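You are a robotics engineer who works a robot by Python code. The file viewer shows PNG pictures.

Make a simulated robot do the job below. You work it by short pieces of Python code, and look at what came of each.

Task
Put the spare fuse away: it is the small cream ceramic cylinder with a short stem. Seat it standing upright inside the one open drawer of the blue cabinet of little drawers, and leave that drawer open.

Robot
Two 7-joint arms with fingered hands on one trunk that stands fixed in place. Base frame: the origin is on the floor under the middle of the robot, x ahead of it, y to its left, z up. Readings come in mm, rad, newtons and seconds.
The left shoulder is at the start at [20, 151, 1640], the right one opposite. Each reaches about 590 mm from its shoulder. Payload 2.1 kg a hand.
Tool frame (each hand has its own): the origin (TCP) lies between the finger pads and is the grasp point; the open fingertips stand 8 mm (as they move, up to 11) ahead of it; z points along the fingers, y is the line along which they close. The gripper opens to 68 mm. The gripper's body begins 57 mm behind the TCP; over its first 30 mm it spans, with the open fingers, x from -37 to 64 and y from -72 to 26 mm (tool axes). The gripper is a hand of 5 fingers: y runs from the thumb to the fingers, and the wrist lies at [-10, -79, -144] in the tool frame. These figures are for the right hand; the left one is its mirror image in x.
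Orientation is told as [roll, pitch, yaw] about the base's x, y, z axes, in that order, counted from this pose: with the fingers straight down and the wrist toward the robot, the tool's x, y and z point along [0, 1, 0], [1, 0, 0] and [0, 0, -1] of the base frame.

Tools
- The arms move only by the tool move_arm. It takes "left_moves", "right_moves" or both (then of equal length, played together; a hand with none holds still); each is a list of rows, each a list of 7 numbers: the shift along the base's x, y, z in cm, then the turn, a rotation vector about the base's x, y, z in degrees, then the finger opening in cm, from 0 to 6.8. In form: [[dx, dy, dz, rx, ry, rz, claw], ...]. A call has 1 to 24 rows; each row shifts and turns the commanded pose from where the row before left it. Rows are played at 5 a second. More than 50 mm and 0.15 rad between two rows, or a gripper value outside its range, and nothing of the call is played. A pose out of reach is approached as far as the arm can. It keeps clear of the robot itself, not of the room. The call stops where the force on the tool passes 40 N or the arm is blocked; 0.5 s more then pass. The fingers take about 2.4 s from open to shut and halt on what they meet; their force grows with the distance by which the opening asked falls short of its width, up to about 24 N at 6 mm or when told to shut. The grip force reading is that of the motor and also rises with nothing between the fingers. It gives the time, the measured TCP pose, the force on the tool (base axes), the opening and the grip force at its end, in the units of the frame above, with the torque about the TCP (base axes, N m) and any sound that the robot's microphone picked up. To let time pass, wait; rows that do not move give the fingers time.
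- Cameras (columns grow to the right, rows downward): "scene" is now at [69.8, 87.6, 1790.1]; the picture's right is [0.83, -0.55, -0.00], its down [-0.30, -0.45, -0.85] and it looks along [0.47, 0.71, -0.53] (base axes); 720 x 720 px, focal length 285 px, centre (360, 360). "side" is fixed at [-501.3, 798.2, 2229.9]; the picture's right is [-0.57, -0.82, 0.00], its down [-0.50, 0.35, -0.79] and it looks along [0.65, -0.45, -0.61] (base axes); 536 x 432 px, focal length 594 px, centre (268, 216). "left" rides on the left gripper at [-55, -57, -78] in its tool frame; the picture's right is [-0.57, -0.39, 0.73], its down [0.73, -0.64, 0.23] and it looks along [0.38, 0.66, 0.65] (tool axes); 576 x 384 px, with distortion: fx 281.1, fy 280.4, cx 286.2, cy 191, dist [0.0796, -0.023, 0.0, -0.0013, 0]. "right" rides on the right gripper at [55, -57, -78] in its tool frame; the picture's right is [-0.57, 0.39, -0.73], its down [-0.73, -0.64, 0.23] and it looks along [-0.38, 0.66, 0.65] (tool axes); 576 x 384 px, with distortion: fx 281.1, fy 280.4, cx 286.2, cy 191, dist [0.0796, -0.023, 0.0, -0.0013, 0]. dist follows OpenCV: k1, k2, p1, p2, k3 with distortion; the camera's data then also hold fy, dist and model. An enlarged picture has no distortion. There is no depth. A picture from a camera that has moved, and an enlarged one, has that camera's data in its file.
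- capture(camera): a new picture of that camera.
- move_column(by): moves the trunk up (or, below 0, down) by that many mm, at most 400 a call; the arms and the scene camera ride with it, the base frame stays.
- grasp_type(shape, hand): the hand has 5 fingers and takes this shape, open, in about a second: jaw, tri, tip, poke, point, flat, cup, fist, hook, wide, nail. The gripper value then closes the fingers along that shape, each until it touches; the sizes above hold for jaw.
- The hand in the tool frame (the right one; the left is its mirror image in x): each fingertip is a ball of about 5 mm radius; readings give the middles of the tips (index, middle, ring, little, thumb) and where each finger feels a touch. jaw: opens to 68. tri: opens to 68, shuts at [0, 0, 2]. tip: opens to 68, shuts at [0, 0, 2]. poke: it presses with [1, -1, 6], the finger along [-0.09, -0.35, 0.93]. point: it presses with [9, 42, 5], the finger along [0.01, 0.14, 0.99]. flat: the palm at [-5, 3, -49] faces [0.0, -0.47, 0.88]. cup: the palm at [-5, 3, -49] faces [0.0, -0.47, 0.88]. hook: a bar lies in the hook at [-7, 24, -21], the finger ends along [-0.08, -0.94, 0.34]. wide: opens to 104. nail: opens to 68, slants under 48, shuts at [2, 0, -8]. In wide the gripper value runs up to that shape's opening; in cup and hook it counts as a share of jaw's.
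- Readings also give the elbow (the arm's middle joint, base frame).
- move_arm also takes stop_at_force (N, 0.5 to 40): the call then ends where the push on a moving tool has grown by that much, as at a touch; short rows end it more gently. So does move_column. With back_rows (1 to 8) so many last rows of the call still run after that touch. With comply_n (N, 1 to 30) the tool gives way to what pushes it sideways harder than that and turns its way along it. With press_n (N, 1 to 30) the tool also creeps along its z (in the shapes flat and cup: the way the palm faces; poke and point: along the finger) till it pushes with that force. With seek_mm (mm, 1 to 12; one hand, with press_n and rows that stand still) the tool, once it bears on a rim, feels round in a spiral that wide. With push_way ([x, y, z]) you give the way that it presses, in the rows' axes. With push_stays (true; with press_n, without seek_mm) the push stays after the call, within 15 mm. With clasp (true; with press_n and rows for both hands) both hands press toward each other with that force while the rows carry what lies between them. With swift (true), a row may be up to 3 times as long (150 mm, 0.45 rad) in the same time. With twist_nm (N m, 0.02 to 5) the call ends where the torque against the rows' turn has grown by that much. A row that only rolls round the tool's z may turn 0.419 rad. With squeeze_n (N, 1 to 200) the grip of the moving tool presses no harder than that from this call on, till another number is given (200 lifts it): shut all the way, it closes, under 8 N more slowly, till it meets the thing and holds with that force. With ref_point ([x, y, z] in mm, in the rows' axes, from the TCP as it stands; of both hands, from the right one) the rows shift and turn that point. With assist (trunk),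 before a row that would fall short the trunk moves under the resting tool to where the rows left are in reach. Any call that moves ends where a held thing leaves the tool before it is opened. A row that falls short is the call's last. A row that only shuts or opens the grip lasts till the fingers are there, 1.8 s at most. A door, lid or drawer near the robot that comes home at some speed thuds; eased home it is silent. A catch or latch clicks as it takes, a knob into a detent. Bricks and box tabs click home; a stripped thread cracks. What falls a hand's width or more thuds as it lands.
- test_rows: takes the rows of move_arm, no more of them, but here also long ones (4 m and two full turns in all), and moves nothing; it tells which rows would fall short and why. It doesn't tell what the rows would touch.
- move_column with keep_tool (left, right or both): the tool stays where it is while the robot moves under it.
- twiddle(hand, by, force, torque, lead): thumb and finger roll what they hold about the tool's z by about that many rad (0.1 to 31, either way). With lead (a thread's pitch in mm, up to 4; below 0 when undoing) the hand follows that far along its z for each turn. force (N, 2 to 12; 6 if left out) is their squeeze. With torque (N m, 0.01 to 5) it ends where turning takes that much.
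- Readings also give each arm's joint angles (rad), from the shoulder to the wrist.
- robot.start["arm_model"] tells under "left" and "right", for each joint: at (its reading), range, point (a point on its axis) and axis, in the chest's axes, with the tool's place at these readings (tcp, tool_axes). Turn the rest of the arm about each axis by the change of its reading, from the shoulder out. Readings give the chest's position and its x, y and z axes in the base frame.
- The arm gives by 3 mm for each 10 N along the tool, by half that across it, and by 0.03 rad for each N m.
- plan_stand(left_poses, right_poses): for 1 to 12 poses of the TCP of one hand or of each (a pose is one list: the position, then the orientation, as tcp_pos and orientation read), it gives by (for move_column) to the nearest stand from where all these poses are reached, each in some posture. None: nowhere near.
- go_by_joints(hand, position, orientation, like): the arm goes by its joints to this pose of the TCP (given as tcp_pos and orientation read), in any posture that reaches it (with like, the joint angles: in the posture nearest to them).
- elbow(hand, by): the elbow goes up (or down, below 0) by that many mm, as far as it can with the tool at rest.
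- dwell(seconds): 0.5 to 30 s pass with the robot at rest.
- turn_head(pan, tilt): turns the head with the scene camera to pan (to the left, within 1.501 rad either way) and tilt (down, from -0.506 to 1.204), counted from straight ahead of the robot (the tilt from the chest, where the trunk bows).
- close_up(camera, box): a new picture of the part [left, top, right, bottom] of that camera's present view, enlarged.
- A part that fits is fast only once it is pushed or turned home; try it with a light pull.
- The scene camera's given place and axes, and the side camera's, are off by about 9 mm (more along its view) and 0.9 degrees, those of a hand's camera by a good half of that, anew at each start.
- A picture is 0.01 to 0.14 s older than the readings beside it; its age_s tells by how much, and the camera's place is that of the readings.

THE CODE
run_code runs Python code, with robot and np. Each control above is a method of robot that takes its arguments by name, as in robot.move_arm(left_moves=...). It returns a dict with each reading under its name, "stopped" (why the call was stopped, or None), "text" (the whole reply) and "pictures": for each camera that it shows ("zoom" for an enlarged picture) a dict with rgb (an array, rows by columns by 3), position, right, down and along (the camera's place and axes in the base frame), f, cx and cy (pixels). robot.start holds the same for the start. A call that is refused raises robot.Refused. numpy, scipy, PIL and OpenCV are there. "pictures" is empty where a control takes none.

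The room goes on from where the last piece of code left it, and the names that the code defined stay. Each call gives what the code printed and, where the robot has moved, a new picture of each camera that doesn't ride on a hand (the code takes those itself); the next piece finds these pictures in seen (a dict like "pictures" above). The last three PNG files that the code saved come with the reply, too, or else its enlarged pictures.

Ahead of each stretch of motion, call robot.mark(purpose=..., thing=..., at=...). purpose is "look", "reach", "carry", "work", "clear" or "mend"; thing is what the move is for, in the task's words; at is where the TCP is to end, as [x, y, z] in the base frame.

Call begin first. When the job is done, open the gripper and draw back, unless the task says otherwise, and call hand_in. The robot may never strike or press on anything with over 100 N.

Request:
begin()

```text
The code runs in /workdir/runs/start0.
t: 0.0
left_tcp_pos: [248.4, 336.0, 1667.8]
left_orientation: [-0.001, 0.003, 0.0]
left_ft_force: [0.4, -0.1, 0.7]
left_torque: [0.0, 0.0, -0.02]
left_opening: 67.7
left_grip_force: 0.1
left_shape: jaw
left_fingertips: [[-3.3, 38.6, 2.4], [7.3, 39.0, 2.4], [18.0, 38.8, 0.5], [27.6, 36.0, -12.2], [0.2, -39.7, 0.4]]
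left_joint angles: [0.853, 1.679, -0.066, 1.829, 1.709, -1.679, 0.251]
left_elbow: [22.8, 367.4, 1671.7]
right_tcp_pos: [252.7, 28.3, 1693.8]
right_orientation: [0.0, 0.0, -0.002]
right_ft_force: [0.4, 0.9, -0.2]
right_torque: [0.01, 0.0, -0.01]
right_opening: 67.5
right_grip_force: 0.0
right_shape: jaw
right_fingertips: [[4.3, 38.0, 1.3], [-6.8, 38.3, 3.1], [-18.7, 39.6, 0.2], [-28.0, 36.7, -11.6], [0.2, -38.7, 0.6]]
right_joint angles: [2.251, 0.25, -1.3, 1.819, -1.47, 1.831, -1.553]
right_elbow: [185.1, -180.6, 1782.3]
trunk travel left (down, up): [-879.0, 25.0]
chest position: [5.2, 3.4, 1639.2]
chest axes: [[1.0, -0.0004, -0.0025], [0.0004, 1.0, -0.0021], [0.0025, 0.0021, 1.0]]
head pan, tilt: [0.988, 0.56]
at 0 s; pictures: scene, side
```

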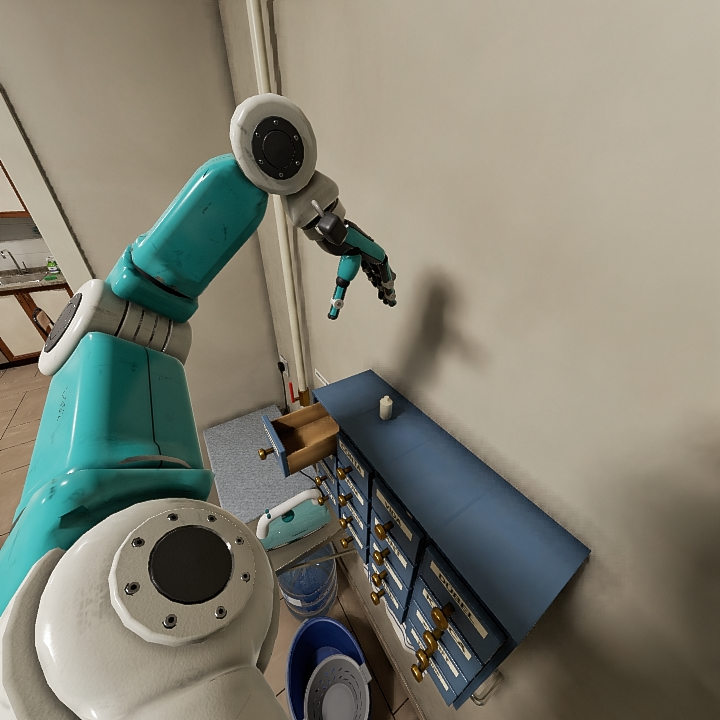

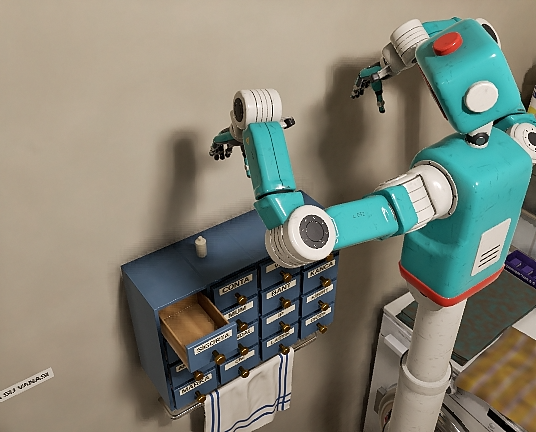

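```python
print(robot.start.keys())
for k,v in robot.start['pictures'].items():
    print(k,{a:b for a,b in v.items() if a!='rgb'})
print(robot.start['arm_model'])
z1=robot.close_up(camera='scene',box=[250,350,430,530])
z2=robot.close_up(camera='side',box=[130,220,280,380])
print(z1['text']); print(z2['text'])
for z in (z1,z2):
    print({a:b for a,b in z['pictures']['zoom'].items() if a!='rgb'}, z['pictures']['zoom']['rgb'].shape)
```

```text
dict_keys(['stopped', 'text', 't', 'left_tcp_pos', 'left_orientation', 'left_ft_force', 'left_torque', 'left_opening', 'left_grip_force', 'left_shape', 'left_fingertips', 'left_joint angles', 'left_elbow', 'right_tcp_pos', 'right_orientation', 'right_ft_force', 'right_torque', 'right_opening', 'right_grip_force', 'right_shape', 'right_fingertips', 'right_joint angles', 'right_elbow', 'trunk travel left (down, up)', 'chest position', 'chest axes', 'head pan, tilt', 'pictures', 'arm_model'])
scene {'position': array([  69.8,   87.6, 1790.1]), 'right': array([ 0.8343, -0.5513, -0.0009]), 'down': array([-0.2953, -0.4454, -0.8452]), 'along': array([ 0.4656,  0.7054, -0.5344]), 'f': 284.9, 'cx': 360.0, 'cy': 360.0, 'age_s': 0.032}
right {'position': array([ 196.2,   83.6, 1773.6]), 'right': array([ 0.388 , -0.5662,  0.7273]), 'down': array([-0.6408, -0.7328, -0.2287]), 'along': array([ 0.6624, -0.3774, -0.6471]), 'f': 281.1, 'cx': 286.2, 'cy': 191.0, 'fy': 280.4, 'dist': array([ 0.0796, -0.023 ,  0.    , -0.0013,  0.    ]), 'model': 'radial', 'age_s': 0.051}
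left {'position': array([ 193.2,  280. , 1746.8]), 'right': array([-0.3864, -0.5678, -0.7269]), 'down': array([-0.6397,  0.7327, -0.2323]), 'along': array([ 0.6644,  0.3752, -0.6463]), 'f': 281.1, 'cx': 286.2, 'cy': 191.0, 'fy': 280.4, 'dist': array([ 0.0796, -0.023 ,  0.    , -0.0013,  0.    ]), 'model': 'radial', 'age_s': 0.053}
side {'position': array([-501.3,  798.2, 2229.9]), 'right': array([-0.5745, -0.8185,  0.    ]), 'down': array([-0.5028,  0.3529, -0.7891]), 'along': array([ 0.6459, -0.4534, -0.6143]), 'f': 593.5, 'cx': 268.0, 'cy': 216.0, 'age_s': 0.07}
{'left': {'at': [0.85347, 1.67831, -0.06597, 1.82963, 1.70885, -1.6797, 0.25098], 'range': [[-1.15192, 2.96706], [-0.40143, 2.56563], [-2.56563, 2.56563], [0.03491, 2.51327], [-2.86234, 2.86234], [-2.00713, 2.00713], [-3.00197, 3.00197]], 'point': [[15.9, 88.2, 0.4], [15.9, 147.4, 0.6], [10.6, 212.5, 5.3], [16.0, 364.6, 34.4], [63.8, 373.0, 83.9], [159.9, 338.8, 175.6], [193.2, 338.9, 131.8]], 'axis': [[0.0, -1.0, -0.0021], [0.6555, -0.0016, 0.7552], [0.081, -0.9941, -0.0724], [0.706, 0.1086, -0.6998], [-0.7009, 0.249, -0.6684], [-0.1979, -0.9682, -0.1531], [-0.605, -0.0023, 0.7962]], 'slides': [False, False, False, False, False, False, False], 'tcp': [239.7, 329.3, 32.0], 'tool_axes': [[0.0002, 1.0, 0.003], [1.0, -0.0002, 0.004], [0.004, 0.003, -1.0]]}, 'right': {'at': [2.25078, 0.24871, -1.29992, 1.81898, -1.46939, 1.8305, -1.55282], 'range': [[-1.15192, 2.96706], [-0.40143, 2.56563], [-2.56563, 2.56563], [0.03491, 2.51327], [-2.86234, 2.86234], [-2.00713, 2.00713], [-3.00197, 3.00197]], 'point': [[15.9, -95.2, 0.0], [15.9, -154.3, -0.1], [65.1, -170.6, 39.9], [180.5, -184.7, 142.4], [188.1, -122.7, 172.5], [164.8, 9.6, 199.6], [198.1, 9.8, 155.8]], 'axis': [[0.0, -1.0, -0.0021], [0.6308, 0.0017, -0.776], [0.7521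, -0.2475, 0.6108], [-0.6589, -0.2608, 0.7056], [-0.1699, 0.9653, 0.1981], [-0.7958, -0.0158, -0.6054], [0.6054, 0.0038, -0.7959]], 'slides': [False, False, False, False, False, False, False], 'tcp': [244.7, 20.2, 56.2], 'tool_axes': [[-0.0006, 1.0, 0.0044], [1.0, 0.0005, 0.0045], [0.0045, 0.0044, -1.0]]}}
4.00 times; it has an f, cx and cy of its own
2.70 times; it has an f, cx and cy of its own
{'position': array([  69.8,   87.6, 1790.1]), 'right': array([ 0.8343, -0.5513, -0.0009]), 'down': array([-0.2953, -0.4454, -0.8452]), 'along': array([ 0.4656,  0.7054, -0.5344]), 'f': 1139.4, 'cx': 440.0, 'cy': 40.0, 'age_s': 0.032} (720, 720, 3)
{'position': array([-501.3,  798.2, 2229.9]), 'right': array([-0.5745, -0.8185,  0.    ]), 'down': array([-0.5028,  0.3529, -0.7891]), 'along': array([ 0.6459, -0.4534, -0.6143]), 'f': 1602.3, 'cx': 438.1, 'cy': -10.8, 'age_s': 0.07} (432, 536, 3)
at 0 s; pictures: 002_zoom.png, 003_zoom.png
```

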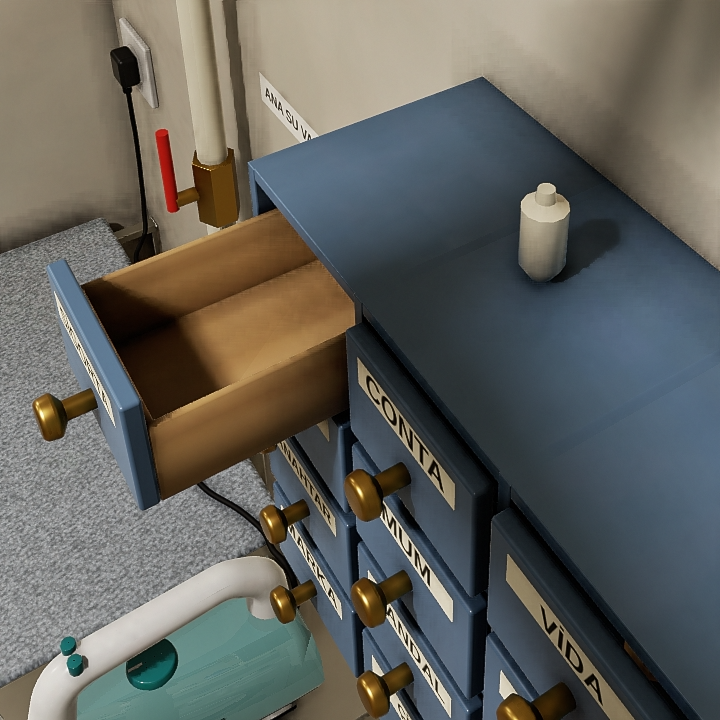

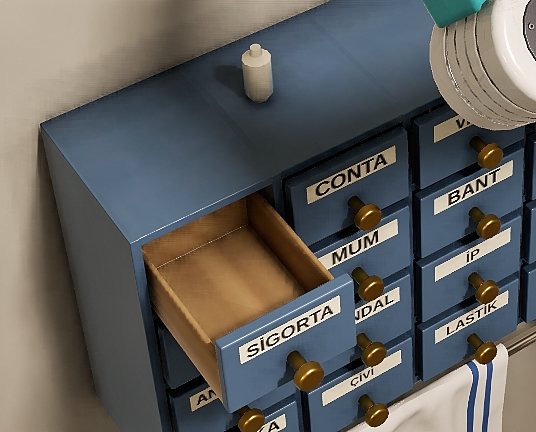

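```python
from PIL import Image
import cv2
def ray(c,u,v):
    if 'dist' in c:
        K=np.array([[c['f'],0,c['cx']],[0,c['fy'],c['cy']],[0,0,1]])
        p=cv2.undistortPoints(np.array([[[u,v]]],float),K,np.array(c['dist']))[0,0]
    else:
        p=[(u-c['cx'])/c['f'],(v-c['cy'])/c['f']]
    d=np.array(c['along'])+p[0]*np.array(c['right'])+p[1]*np.array(c['down'])
    return np.array(c['position'],float),d/np.linalg.norm(d)
def tri(*rs):
    A=np.zeros((3,3));b=np.zeros(3)
    for o,d in rs:
        M=np.eye(3)-np.outer(d,d);A+=M;b+=M@o
    p=np.linalg.solve(A,b)
    return p,[round(float(np.linalg.norm(np.cross(p-o,d))),1) for o,d in rs]
def onz(r,z):
    o,d=r;return o+d*(z-o[2])/d[2]
def proj(c,p):
    q=np.array(p)-c['position'];x,y,z=q@c['right'],q@c['down'],q@c['along']
    if 'dist' in c:
        K=np.array([[c['f'],0,c['cx']],[0,c['fy'],c['cy']],[0,0,1]])
        return cv2.projectPoints(np.array([[x,y,z]]),np.zeros(3),np.zeros(3),K,np.array(c['dist']))[0][0,0]
    return np.array([c['cx']+c['f']*x/z,c['cy']+c['f']*y/z])
np.set_printoptions(precision=1,suppress=True)
S=z1['pictures']['zoom'];D=z2['pictures']['zoom']
pairs={'fuse top':((546,187),(255,47)),'cab back left':((482,77),(40,124)),'cab front left':((250,162),(133,243)),'drawer front left top':((56,262),(218,340)),'drawer front right top':((132,406),(350,277)),
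'fuse bottom':((542,268),(259,94))}
for k,(a,b) in pairs.items():
    print(k,tri(ray(S,*a),ray(D,*b)))
L0=robot.capture(camera='left')['pictures']['left'];R0=robot.capture(camera='right')['pictures']['right']
Image.fromarray(L0['rgb']).resize((1152,768)).save('l.png');Image.fromarray(R0['rgb']).resize((1152,768)).save('r.png')
```

```text
fuse top (array([ 322.2,  386.3, 1467.4]), [0.7, 0.7])
cab back left (array([ 393.5,  534.3, 1415.1]), [0.9, 0.9])
cab front left (array([ 243.6,  532.7, 1417.6]), [1.9, 1.9])
drawer front left top (array([ 138.5,  523.9, 1411. ]), [0.2, 0.2])
drawer front right top (array([ 137.7,  423.6, 1408.7]), [1.0, 1.0])
fuse bottom (array([ 322.9,  385.9, 1419.7]), [0.2, 0.2])
at 0 s; pictures: l.png, r.png
```

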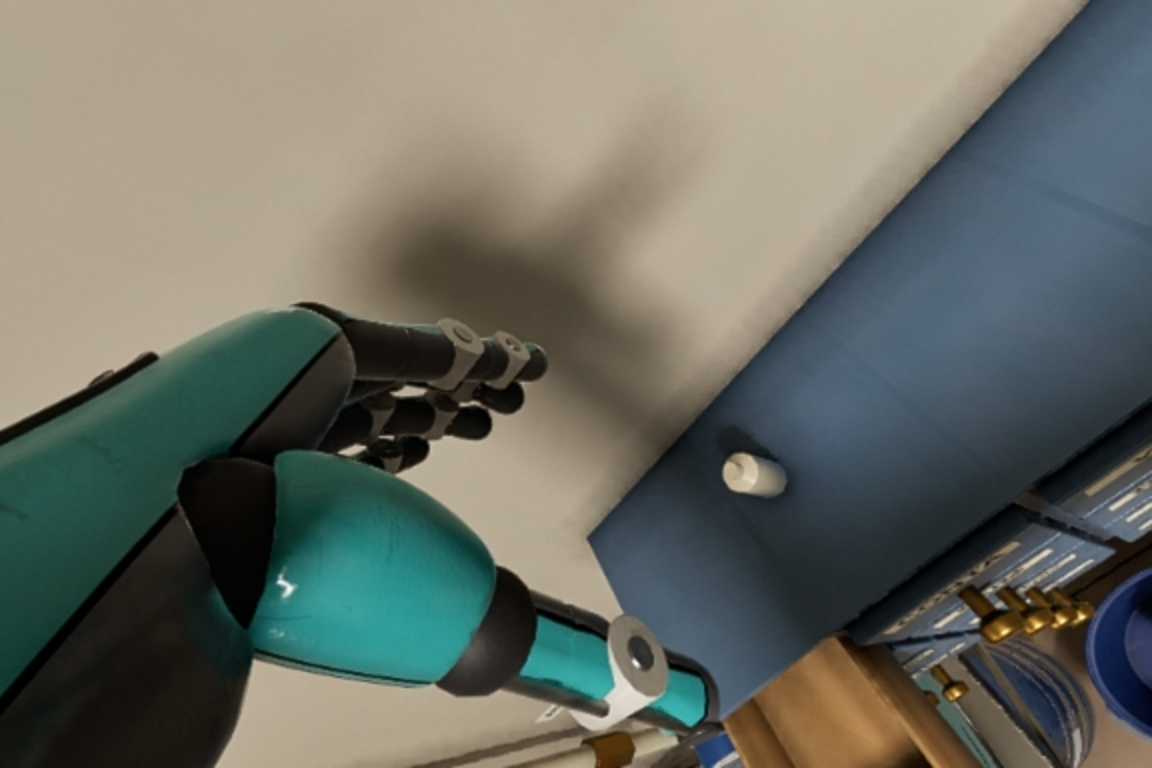

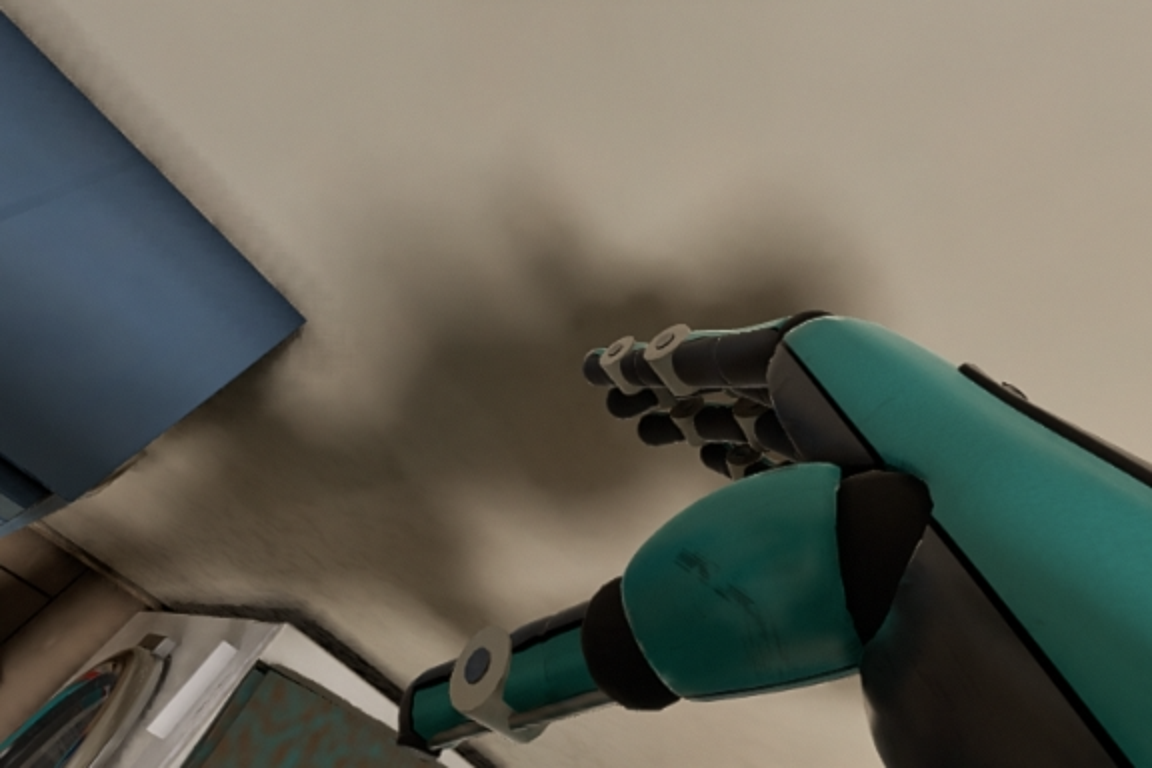

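```python
a=robot.close_up(camera='scene',box=[355,378,415,438])['pictures']['zoom']
b=robot.close_up(camera='scene',box=[245,375,365,495])['pictures']['zoom']
c=robot.close_up(camera='side',box=[148,280,248,380])['pictures']['zoom']
for z in (a,b,c): print(z['f'],z['cx'],z['cy'],z['rgb'].shape)
```

```text
3418.3 60.0 -216.0 (720, 720, 3)
1709.1 690.0 -90.0 (720, 720, 3)
2563.7 570.4 -276.5 (432, 536, 3)
at 0 s; pictures: 006_zoom.png, 007_zoom.png, 008_zoom.png
```

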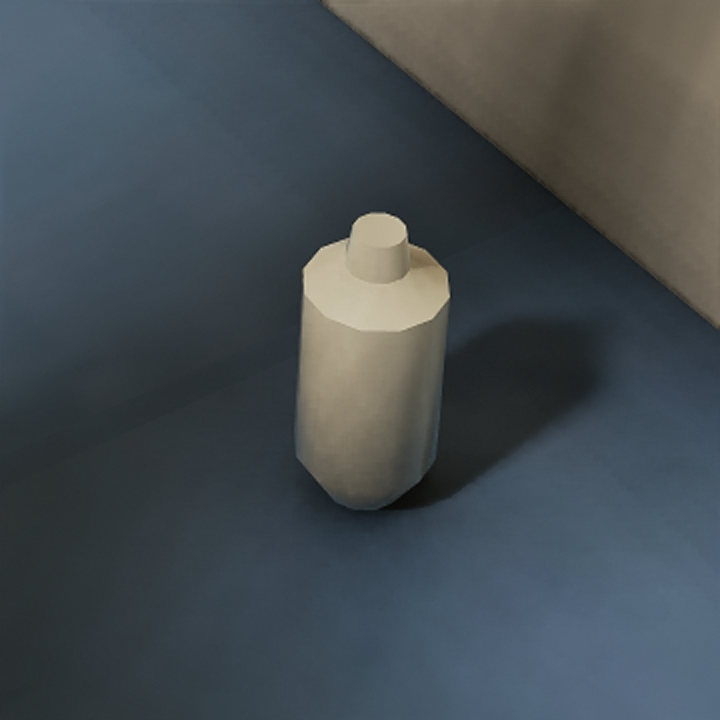

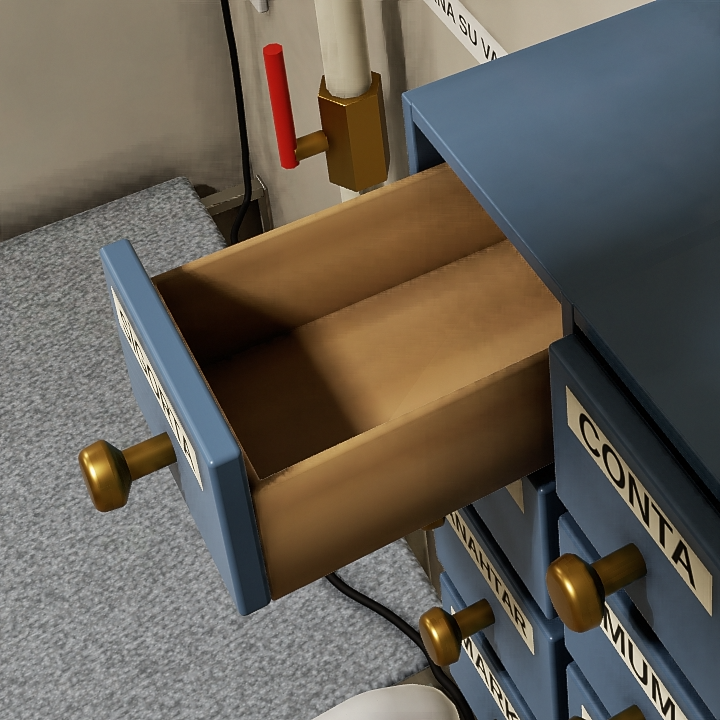

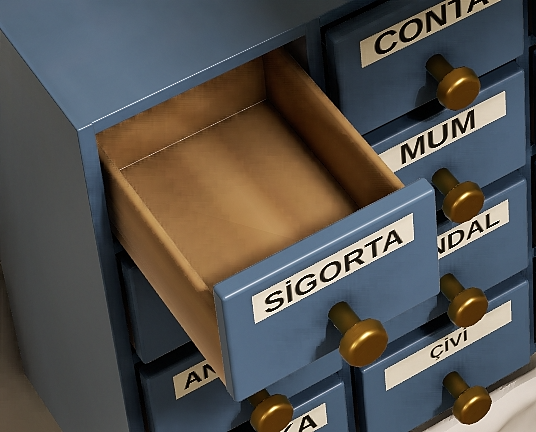

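```python
d=robot.close_up(camera='left',box=[330,205,426,269])['pictures']['zoom']
e=robot.close_up(camera='left',box=[280,200,556,384])['pictures']['zoom']
f=robot.close_up(camera='side',box=[170,220,232,270])['pictures']['zoom']
for z in (d,e,f): print({a:b for a,b in z.items() if a!='rgb'},z['rgb'].shape)
```

```text
{'position': array([ 193.2,  280. , 1746.8]), 'right': array([-0.4, -0.6, -0.7]), 'down': array([-0.6,  0.7, -0.2]), 'along': array([ 0.7,  0.4, -0.6]), 'f': 1692.6, 'cx': -257.4, 'cy': -83.3, 'age_s': 0.053} (384, 576, 3)
{'position': array([ 193.2,  280. , 1746.8]), 'right': array([-0.4, -0.6, -0.7]), 'down': array([-0.6,  0.7, -0.2]), 'along': array([ 0.7,  0.4, -0.6]), 'f': 603.0, 'cx': 18.1, 'cy': -18.7, 'age_s': 0.053} (384, 576, 3)
{'position': array([-501.3,  798.2, 2229.9]), 'right': array([-0.6, -0.8,  0. ]), 'down': array([-0.5,  0.4, -0.8]), 'along': array([ 0.6, -0.5, -0.6]), 'f': 5127.5, 'cx': 846.9, 'cy': -34.6, 'age_s': 0.07} (432, 536, 3)
at 0 s; pictures: 009_zoom.png, 010_zoom.png, 011_zoom.png
```

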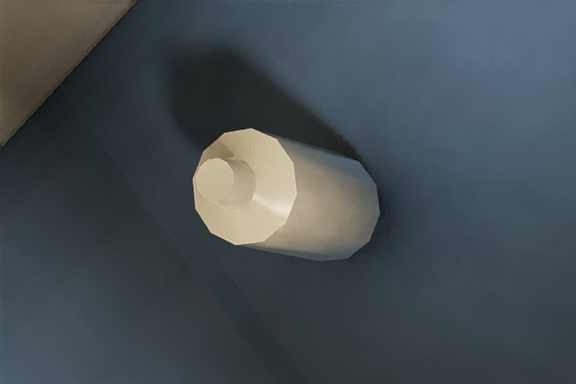

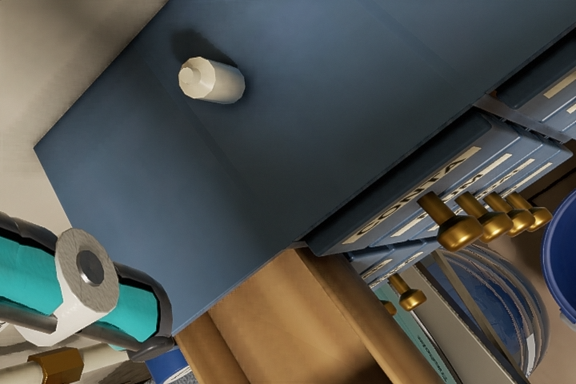

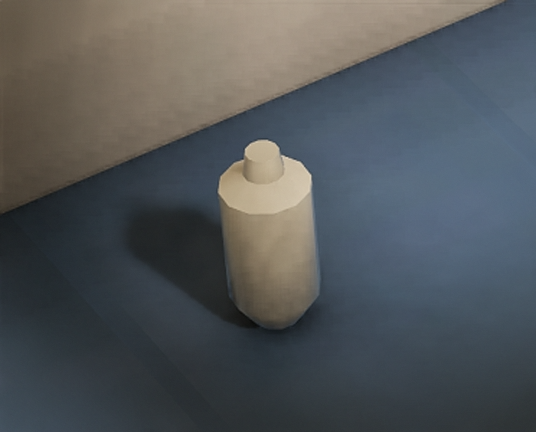

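```python
print('top',tri(ray(a,378,229),ray(f,262,151)),tri(ray(a,378,229),ray(f,262,151),ray(d,214,180)),tri(ray(a,378,229),ray(d,214,180)),tri(ray(f,262,151),ray(d,214,180)))
print('shoulder',tri(ray(a,376,285),ray(f,265,184)),tri(ray(a,376,285),ray(f,265,184),ray(d,245,186)))
P=tri(ray(a,376,285),ray(f,265,184))[0]
print('dia',146/a['f']*((P-a['position'])@a['along']),94/f['f']*((P-f['position'])@f['along']))
for z in range(1410,1470,4): print(z,proj(a,[P[0],P[1],z]),proj(f,[P[0],P[1],z]),proj(d,[P[0],P[1],z]))
prs={'cab FL':((403,94),(78,130)),'front L top outer':((101,248),(216,296)),'front L top inner':((127,240),(213,285)),'front R top outer':((212,465),(434,189)),'front R top inner':((240,457),(423,178)),
'front R bottom outer':((243,615),(439,291)),'right wall top at front':((252,485),(400,188)),'left wall top at front':((153,279),(208,288))}
for k,(p,q) in prs.items(): print(k,tri(ray(b,*p),ray(c,*q)))
def ony(r,y):
    o,d=r;return o+d*(y-o[1])/d[1]
def onx(r,x):
    o,d=r;return o+d*(x-o[0])/d[0]
for y in (515,518,520):
    print('left wall/floor',ony(ray(b,505,239),y),ony(ray(b,297,327),y),'top',ony(ray(b,447,167),y),ony(ray(b,160,282),y))
for y in (427,430,432):
    print('right wall/floor',ony(ray(c,268,100),y),ony(ray(c,355,205),y),'top',ony(ray(c,280,50),y),ony(ray(c,395,190),y))
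for z in (1350,1355,1360):
    print('floor back edge',onz(ray(c,268,100),z),onz(ray(c,121,169),z))
print('left cam: cab back left',onz(ray(e,34,148),1417),'front edge',onz(ray(e,172,335),1417),onz(ray(e,292,242),1417),onz(ray(e,560,37),1417))
```

```text
top (array([ 322.1,  386. , 1467. ]), [0.5, 0.5]) (array([ 329. ,  385.4, 1465.6]), [5.4, 4.5, 8.6]) (array([ 332.2,  387.7, 1464.6]), [6.8, 6.8]) (array([ 335.5,  383.5, 1460.6]), [5.6, 5.6])
shoulder (array([ 322.4,  385.8, 1456.6]), [0.4, 0.4]) (array([ 329.2,  385.2, 1455. ]), [5.6, 4.2, 8.5])
dia 21.619965312569985 21.890056538216026
1410 [360.4 516.9] [278.  331.5] [407.6 277.3]
1414 [361.6 498. ] [276.9 319. ] [398.2 275.5]
1418 [362.8 478.9] [275.7 306.4] [388.7 273.6]
1422 [364.  459.7] [274.6 293.8] [379.  271.6]
1426 [365.2 440.4] [273.4 281.1] [369.1 269.7]
1430 [366.4 420.9] [272.3 268.4] [359.1 267.7]
1434 [367.7 401.2] [271.1 255.6] [349.  265.6]
1438 [368.9 381.4] [269.9 242.8] [338.7 263.6]
1442 [370.2 361.4] [268.7 229.9] [328.2 261.5]
1446 [371.5 341.2] [267.6 216.9] [317.5 259.3]
1450 [372.7 320.9] [266.4 204. ] [306.7 257.2]
1454 [374.  300.4] [265.2 190.9] [295.7 255. ]
1458 [375.3 279.7] [264.  177.8] [284.5 252.7]
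1462 [376.6 258.8] [262.8 164.7] [273.1 250.5]
1466 [378.  237.8] [261.6 151.4] [261.6 248.1]
cab FL (array([ 243.9,  534.1, 1417. ]), [1.1, 1.1])
front L top outer (array([ 135.1,  526.6, 1408.9]), [0.2, 0.2])
front L top inner (array([ 142.2,  525. , 1408.7]), [0.8, 0.8])
front R top outer (array([ 133.4,  423.8, 1409.3]), [0.7, 0.7])
front R top inner (array([ 141.6,  423.6, 1408.1]), [0.1, 0.1])
front R bottom outer (array([ 132.8,  423.9, 1343.7]), [0.5, 0.5])
right wall top at front (array([ 147.5,  427.8, 1394.5]), [4.5, 4.5])
left wall top at front (array([ 149.3,  522.1, 1394.3]), [2.6, 2.6])
left wall/floor [ 270.1  515.  1351.6] [ 189.   515.  1352.7] top [ 250.2  515.  1395.8] [ 148.   515.  1396.3]
left wall/floor [ 271.6  518.  1348.5] [ 189.8  518.  1349.6] top [ 251.5  518.  1393. ] [ 148.5  518.  1393.6]
left wall/floor [ 272.5  520.  1346.5] [ 190.4  520.  1347.6] top [ 252.3  520.  1391.1] [ 148.9  520.  1391.7]
right wall/floor [ 277.3  427.  1341.3] [ 198.   427.  1340.8] top [ 259.3  427.  1389.6] [ 160.2  427.  1385.5]
right wall/floor [ 271.   430.  1348.5] [ 192.3  430.  1348. ] top [ 253.1  430.  1396.3] [ 154.8  430.  1392.4]
right wall/floor [ 266.8  432.  1353.3] [ 188.6  432.  1352.8] top [ 249.   432.  1400.9] [ 151.2  432.  1396.9]
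floor back edge [ 269.7  430.6 1350. ] [ 270.6  507.1 1350. ]
floor back edge [ 265.3  432.7 1355. ] [ 266.3  508.8 1355. ]
floor back edge [ 260.9  434.8 1360. ] [ 261.9  510.4 1360. ]
left cam: cab back left [ 409.   534.4 1417. ] front edge [ 258.1  504.9 1417. ] [ 258.2  412.9 1417. ] [ 257.6  263.2 1417. ]
at 0 s; pictures: none, as the robot has not moved
```

```python
from scipy.spatial.transform import Rotation as Rot
from PIL import ImageDraw
R00=np.array([[0,1,0],[1,0,0],[0,0,-1.]]).T
def Rtool(o): return Rot.from_euler('xyz',o).as_matrix()@R00
def tips(r,h='left'): return np.array(r[h+'_tcp_pos'])+np.array(r[h+'_fingertips'])@Rtool(r[h+'_orientation']).T
st=robot.start
def over(cam,pts,name,s=1,rad=5):
    im=Image.fromarray(cam['rgb']);im=im.resize((im.width*s,im.height*s),Image.LANCZOS);dr=ImageDraw.Draw(im)
    for p in pts:
        u,v=proj(cam,p)*s;r=s*rad*cam['f']/((p-cam['position'])@cam['along'])
        dr.ellipse([u-r,v-r,u+r,v+r],outline=(255,0,0));dr.point([u,v],fill=(255,0,0))
        print(name,round(u/s,1),round(v/s,1),round(r/s,1))
    im.save(name)
g=robot.close_up(camera='scene',box=[305,230,425,350])['pictures']['zoom']
h=robot.close_up(camera='left',box=[130,140,496,384])['pictures']['zoom']
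i_=robot.close_up(camera='side',box=[335,60,409,120])['pictures']['zoom']
over(g,tips(st),'g.png');over(h,tips(st),'h.png',2);over(i_,tips(st,'right'),'i.png',2)
```

```text
g.png 561.7 439.8 25.1
g.png 529.6 423.6 24.5
g.png 496.8 399.7 24.1
g.png 460.5 329.7 24.2
g.png 212.2 510.7 28.0
h.png 224.0 73.7 16.8
h.png 204.6 98.4 16.3
h.png 181.9 122.1 16.0
h.png 133.2 143.6 16.7
h.png 355.2 353.9 27.4
i.png 136.3 244.9 18.0
i.png 165.0 240.1 17.9
i.png 194.7 218.0 17.8
i.png 230.6 174.5 17.9
i.png 339.6 345.0 18.7
at 0 s; pictures: g.png, h.png, i.png
```

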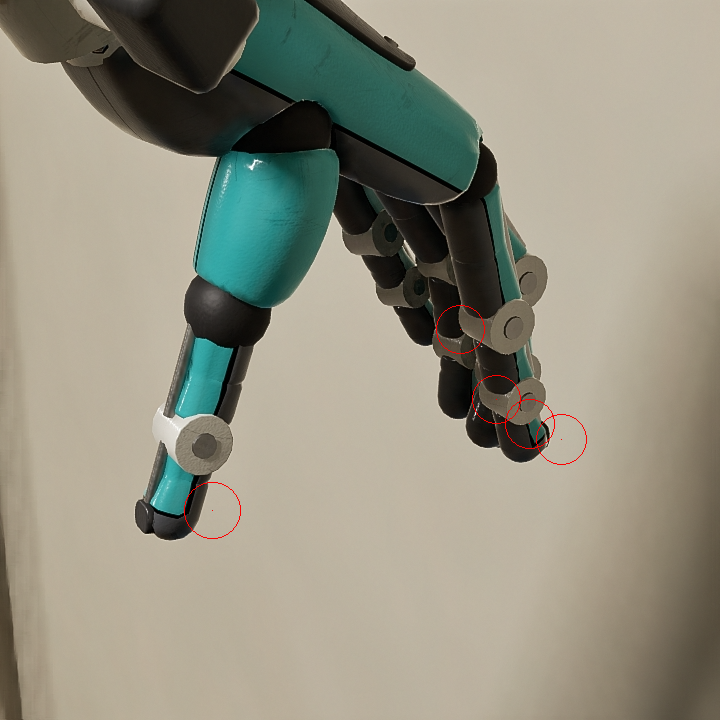

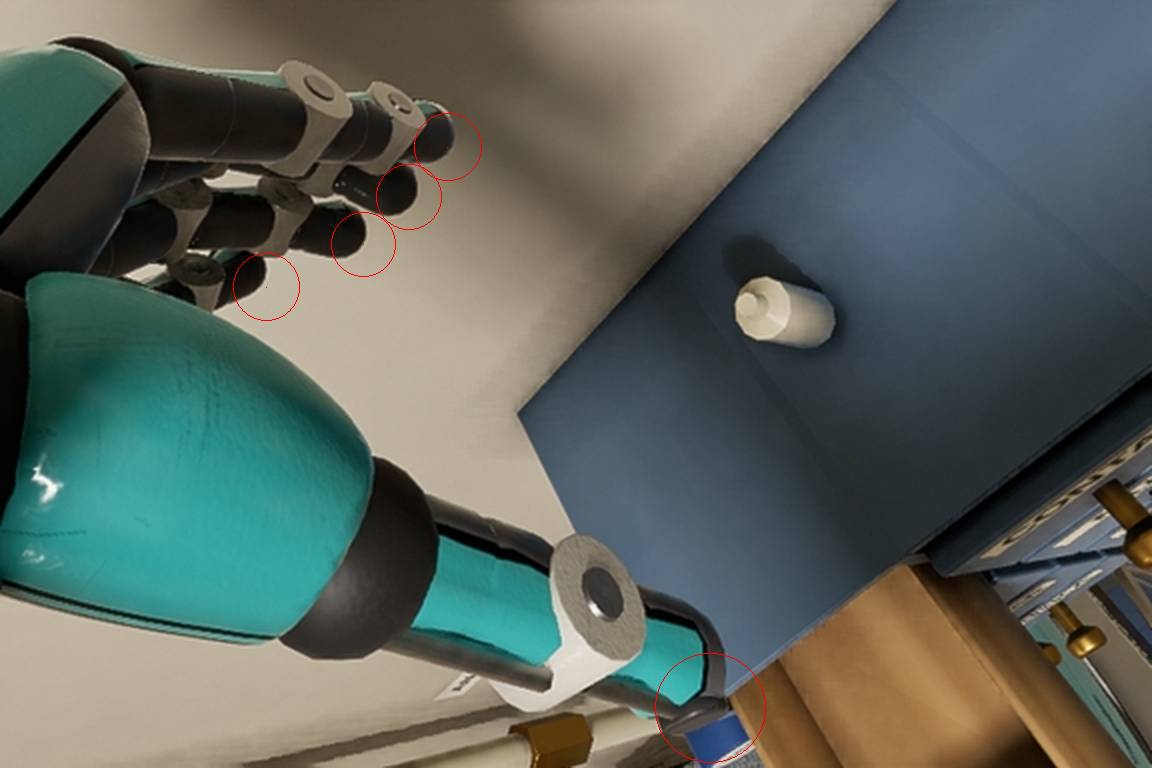

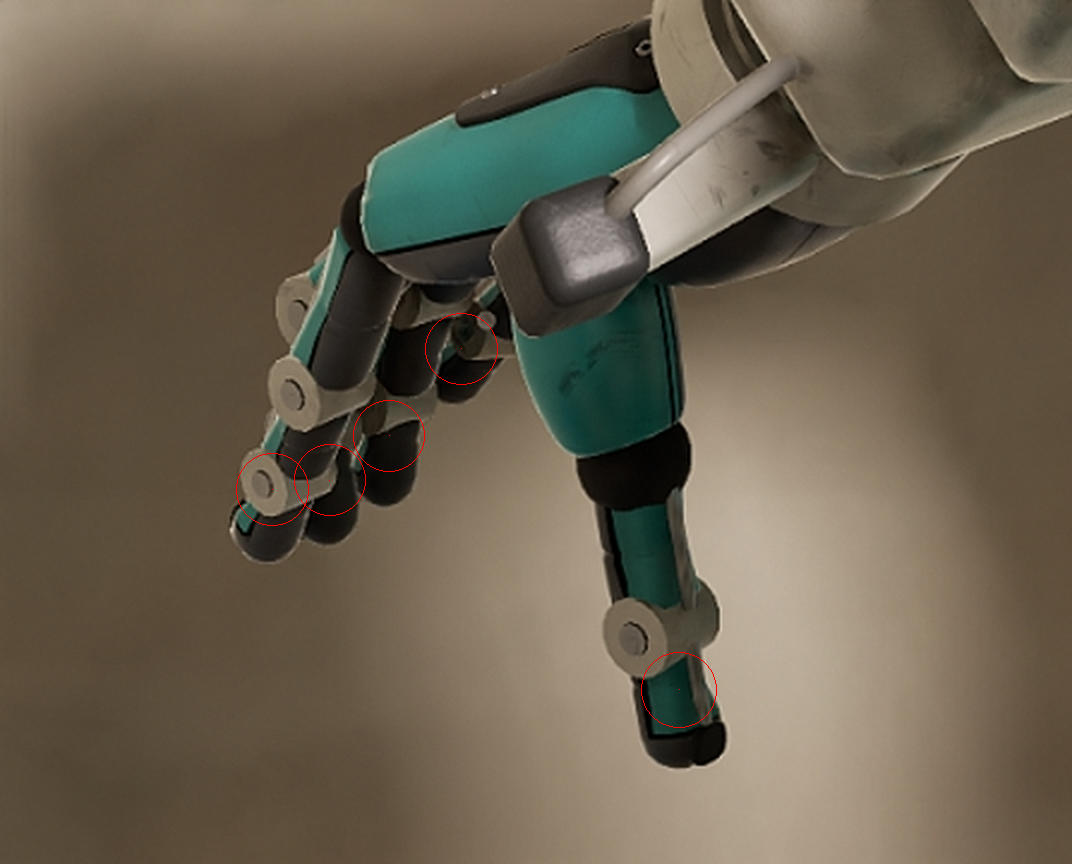

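```python
from scipy.optimize import least_squares
def corr(cam,p):
    A=np.array([cam['right'],cam['down'],cam['along']],float).T
    A2=A@Rot.from_rotvec(p[3:]).as_matrix()
    o=dict(cam);o['position']=np.array(cam['position'])+A@p[:3];o['right'],o['down'],o['along']=A2.T
    return o
known=[]
for P_,uv in zip(tips(st),[(521,437),(489,423),(461,396),(421,322),(171,513)]): known.append(('scene',g,P_,uv,1.0))
for P_,uv,s in zip(tips(st),[(427,135),(391,189),(340,231),(241,275),(682,675)],[1,1,1,1,2]): known.append(('left',h,P_,np.array(uv)/2,s))
for P_,uv in zip(tips(st,'right'),[(268,528),(326,514),(385,474),(460,372),(679,733)]): known.append(('side',i_,P_,np.array(uv)/2,1.2))
# scene params
names=['fx','fy','ftop','fsh','top','xb','xf','yl','dxo','dxi','dyl','dyr','dz','yaw']
x0=np.array([330,385,1467,1456,1417,400,250,534,140,148,526,424,1409,0.])
def pts(q):
    Q=dict(zip(names,q))
    Rz=Rot.from_euler('z',Q['yaw']).as_matrix();o=np.array([250,480,0])
    T=lambda *p:Rz@(np.array(p)-o)+o
    return dict(ftop=[Q['fx'],Q['fy'],Q['ftop']],fsh=[Q['fx'],Q['fy'],Q['fsh']],BL=T(Q['xb'],Q['yl'],Q['top']),FL=T(Q['xf'],Q['yl'],Q['top']),
     LO=T(Q['dxo'],Q['dyl'],Q['dz']),LI=T(Q['dxi'],Q['dyl'],Q['dz']),RO=T(Q['dxo'],Q['dyr'],Q['dz']),RI=T(Q['dxi'],Q['dyr'],Q['dz']))
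obs=[('scene',a,'ftop',(378,229),.3),('side',f,'ftop',(262,151),.3),('left',d,'ftop',(214,180),.3),('scene',a,'fsh',(376,285),.3),('side',f,'fsh',(265,184),.3),('left',d,'fsh',(245,186),.3),
('scene',S,'BL',(482,77),1),('side',D,'BL',(40,124),1),('left',e,'BL',(34,148),1),('scene',b,'FL',(403,94),1),('side',c,'FL',(78,130),1),
('scene',b,'LO',(101,248),1),('side',c,'LO',(216,296),1),('scene',b,'LI',(127,240),1),('side',c,'LI',(213,285),1),('scene',b,'RO',(212,465),1),('side',c,'RO',(434,189),1),('scene',b,'RI',(240,457),1),('side',c,'RI',(423,178),1)]
cams=['scene','side','left']
sig={'scene':np.array([5,5,8,.01,.01,.01]),'side':np.array([5,5,8,.01,.01,.01]),'left':np.array([3,3,4,.006,.006,.006])}
def solve():
    def res(x):
        cp={k:x[6*i:6*i+6] for i,k in enumerate(cams)};PP=pts(x[18:]);r=[]
        for k in cams:r+=list(cp[k]/sig[k])
        for k,cam,P_,uv,s in known+[(k,cam,PP[n],uv,s) for k,cam,n,uv,s in obs]:
            cc=corr(cam,cp[k]);dep=(np.array(P_)-cc['position'])@cc['along']
            r+=list((proj(cc,P_)-uv)*dep/cc['f']/s)
        return np.array(r)
    s=least_squares(res,np.r_[np.zeros(18),x0],x_scale='jac')
    sd=np.sqrt(np.diag(np.linalg.inv(s.jac.T@s.jac)))
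    print('cost',s.cost,len(s.fun),np.abs(s.fun).max())
    for i,k in enumerate(cams):print(k,s.x[6*i:6*i+3],np.degrees(s.x[6*i+3:6*i+6]))
    print({n:(round(float(v),3 if n=='yaw' else 1),round(float(e_),1)) for n,v,e_ in zip(names,s.x[18:],sd[18:])})
    return {k:s.x[6*i:6*i+6] for i,k in enumerate(cams)},dict(zip(names,s.x[18:]))
CP,Q=solve()
p0=np.array(st['left_tcp_pos'])
W=[p0,[330,383,1510],[330,383,1448],[330,383,1480],[203,472,1480],[203,472,1378],[203,472,1520]]
rows=[list((np.array(W[k+1])-W[k])/10)+[0,0,0,4.5] for k in range(len(W)-1)]
print(robot.test_rows(left_moves=rows)['text'])
```

```text
cost 12.38038485321323 86 1.534475618719159
scene [6.8 0.7 1.6] [ 0.1  0.3 -0.3]
side [-1.3 -1.6  0.3] [0.2 0.  0.3]
left [ 2.5  1.6 -1.4] [-0.1  0.5  0.2]
{'fx': (331.5, 1.8), 'fy': (381.9, 1.5), 'ftop': (1466.7, 2.5), 'fsh': (1456.3, 2.6), 'top': (1415.0, 3.1), 'xb': (402.8, 2.8), 'xf': (253.8, 2.0), 'yl': (531.6, 2.6), 'dxo': (144.1, 1.8), 'dxi': (151.5, 1.8), 'dyl': (522.0, 2.6), 'dyr': (419.3, 2.0), 'dz': (1406.2, 2.9), 'yaw': (-0.008, 0.0)}
every row is in reach
left fingertips at the last pose, as now bent (base frame): [[238.0, 467.0, 1519.0], [239.0, 478.0, 1518.0], [239.0, 489.0, 1521.0], [237.0, 499.0, 1533.0], [161.0, 471.0, 1520.0]]
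at 0 s; pictures: scene, side
```

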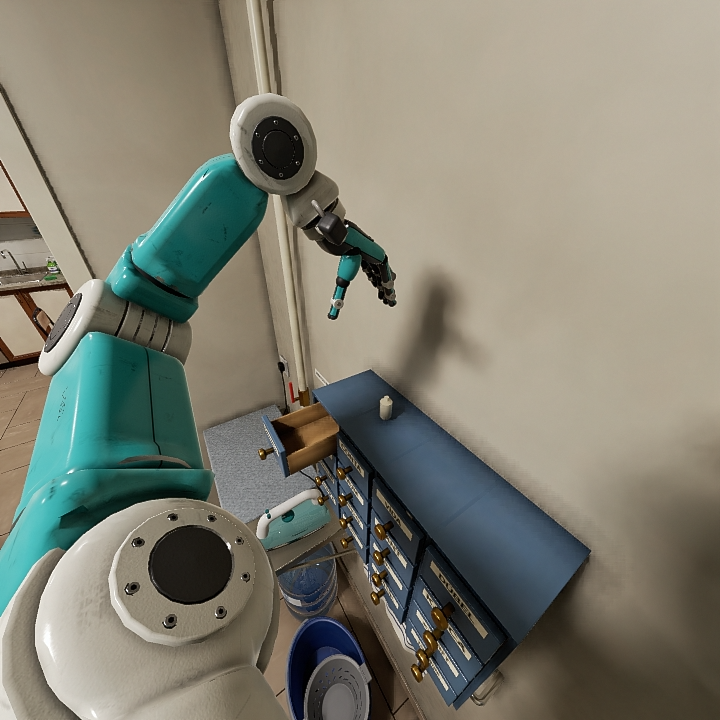

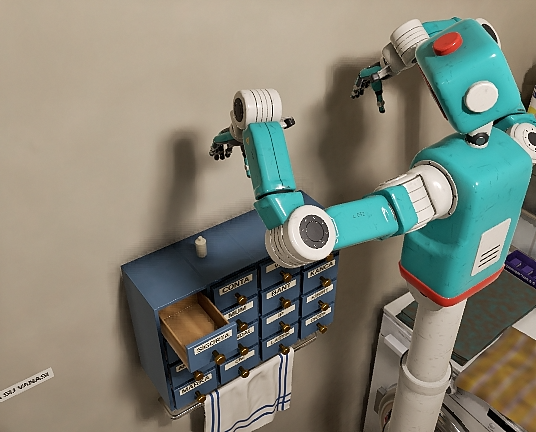

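```python
def ease(n):
    t=np.linspace(0,1,n+1);return t*t*(3-2*t)
def rows_from(P,op):
    P=np.array(P,float);op=np.broadcast_to(op,len(P)-1)
    return [[float(x) for x in (P[k+1]-P[k])/10]+[0,0,0,float(op[k])] for k in range(len(P)-1)]
def bez(C,t):
    from math import comb
    C=np.array(C,float);n=len(C)-1
    return sum(comb(n,k)*np.outer(t**k*(1-t)**(n-k),C[k]) for k in range(n+1))
robot.mark(purpose='reach',thing='spare fuse',at=[331.5,381,1449])
r=robot.grasp_type(shape='tri',hand='left');print(r['left_fingertips'],r['left_tcp_pos'])
cmd=np.array([331.5,381,1488.])
P=bez([p0,[331.5,381,1590],cmd],ease(10))
r=robot.move_arm(left_moves=rows_from(P,np.linspace(6.5,4.4,10)));print(r['text']);r1=r
L1=robot.close_up(camera='left',box=[200,150,500,350])['pictures']['zoom']
S1=robot.close_up(camera='scene',box=[325,315,445,435])['pictures']['zoom']
D1=robot.close_up(camera='side',box=[140,170,264,270])['pictures']['zoom']
FP=[np.array([Q['fx'],Q['fy'],Q['ftop']])]
over(corr(L1,CP['left']),list(tips(r))+FP,'l.png',2);over(corr(S1,CP['scene']),list(tips(r))+FP,'s.png');over(corr(D1,CP['side']),list(tips(r))+FP,'d.png',2)
```

```text
[[-5.7, 38.5, 2.1], [6.5, 39.1, 2.6], [17.6, -5.1, -32.9], [23.9, -6.6, -36.5], [0.2, -39.7, 0.4]] [248.4, 335.9, 1667.6]
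t: 4.1
left_tcp_pos: [329.2, 380.8, 1488.5]
left_orientation: [-0.003, 0.003, -0.002]
left_ft_force: [0.5, -0.4, -0.1]
left_torque: [0.0, 0.0, 0.0]
left_opening: 45.4
left_grip_force: 0.0
left_shape: tri
left_fingertips: [[-5.0, 26.9, 3.2], [6.3, 26.9, 1.9], [17.5, -5.7, -36.2], [23.3, -5.6, -41.3], [0.4, -27.4, 2.3]]
left_joint angles: [0.515, 1.59, -0.555, 1.621, 1.555, -0.885, 0.051]
left_elbow: [39.3, 368.8, 1642.0]
right_tcp_pos: [252.3, 28.4, 1693.8]
right_orientation: [-0.002, 0.002, -0.002]
right_ft_force: [-0.1, 0.4, 0.5]
right_torque: [0.05, -0.02, -0.01]
right_opening: 67.5
right_grip_force: 0.1
right_shape: jaw
right_fingertips: [[4.3, 38.0, 1.3], [-6.8, 38.3, 3.1], [-18.7, 39.6, 0.2], [-28.0, 36.7, -11.6], [0.2, -38.7, 0.6]]
right_joint angles: [2.253, 0.25, -1.299, 1.82, -1.466, 1.833, -1.552]
right_elbow: [185.1, -180.6, 1782.3]
left joints allow a turn about the tool's z of: [1.222, -2.618]
trunk travel left (down, up): [-879.0, 25.0]
chest position: [5.7, 3.6, 1638.9]
chest axes: [[1.0, 0.0, -0.0028], [0.0, 1.0, -0.0023], [0.0028, 0.0023, 1.0]]
head pan, tilt: [0.988, 0.56]
l.png 146.6 90.4 21.2
l.png 116.7 123.3 20.7
l.png -35.4 267.7 30.4
l.png -81.0 288.7 30.7
l.png 241.0 317.1 28.9
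l.png 230.8 195.7 21.5
s.png 453.3 424.6 17.2
s.png 428.8 401.6 16.9
s.png 322.9 309.1 17.9
s.png 311.6 284.2 17.9
s.png 291.0 476.3 18.0
s.png 370.0 492.3 17.1
d.png 242.6 228.7 10.7
d.png 221.2 235.3 10.7
d.png 227.7 214.5 11.2
d.png 215.2 210.1 11.2
d.png 291.5 291.7 11.0
d.png 260.6 291.2 10.7
at 4 s; pictures: scene, side, l.png, s.png, d.png
```

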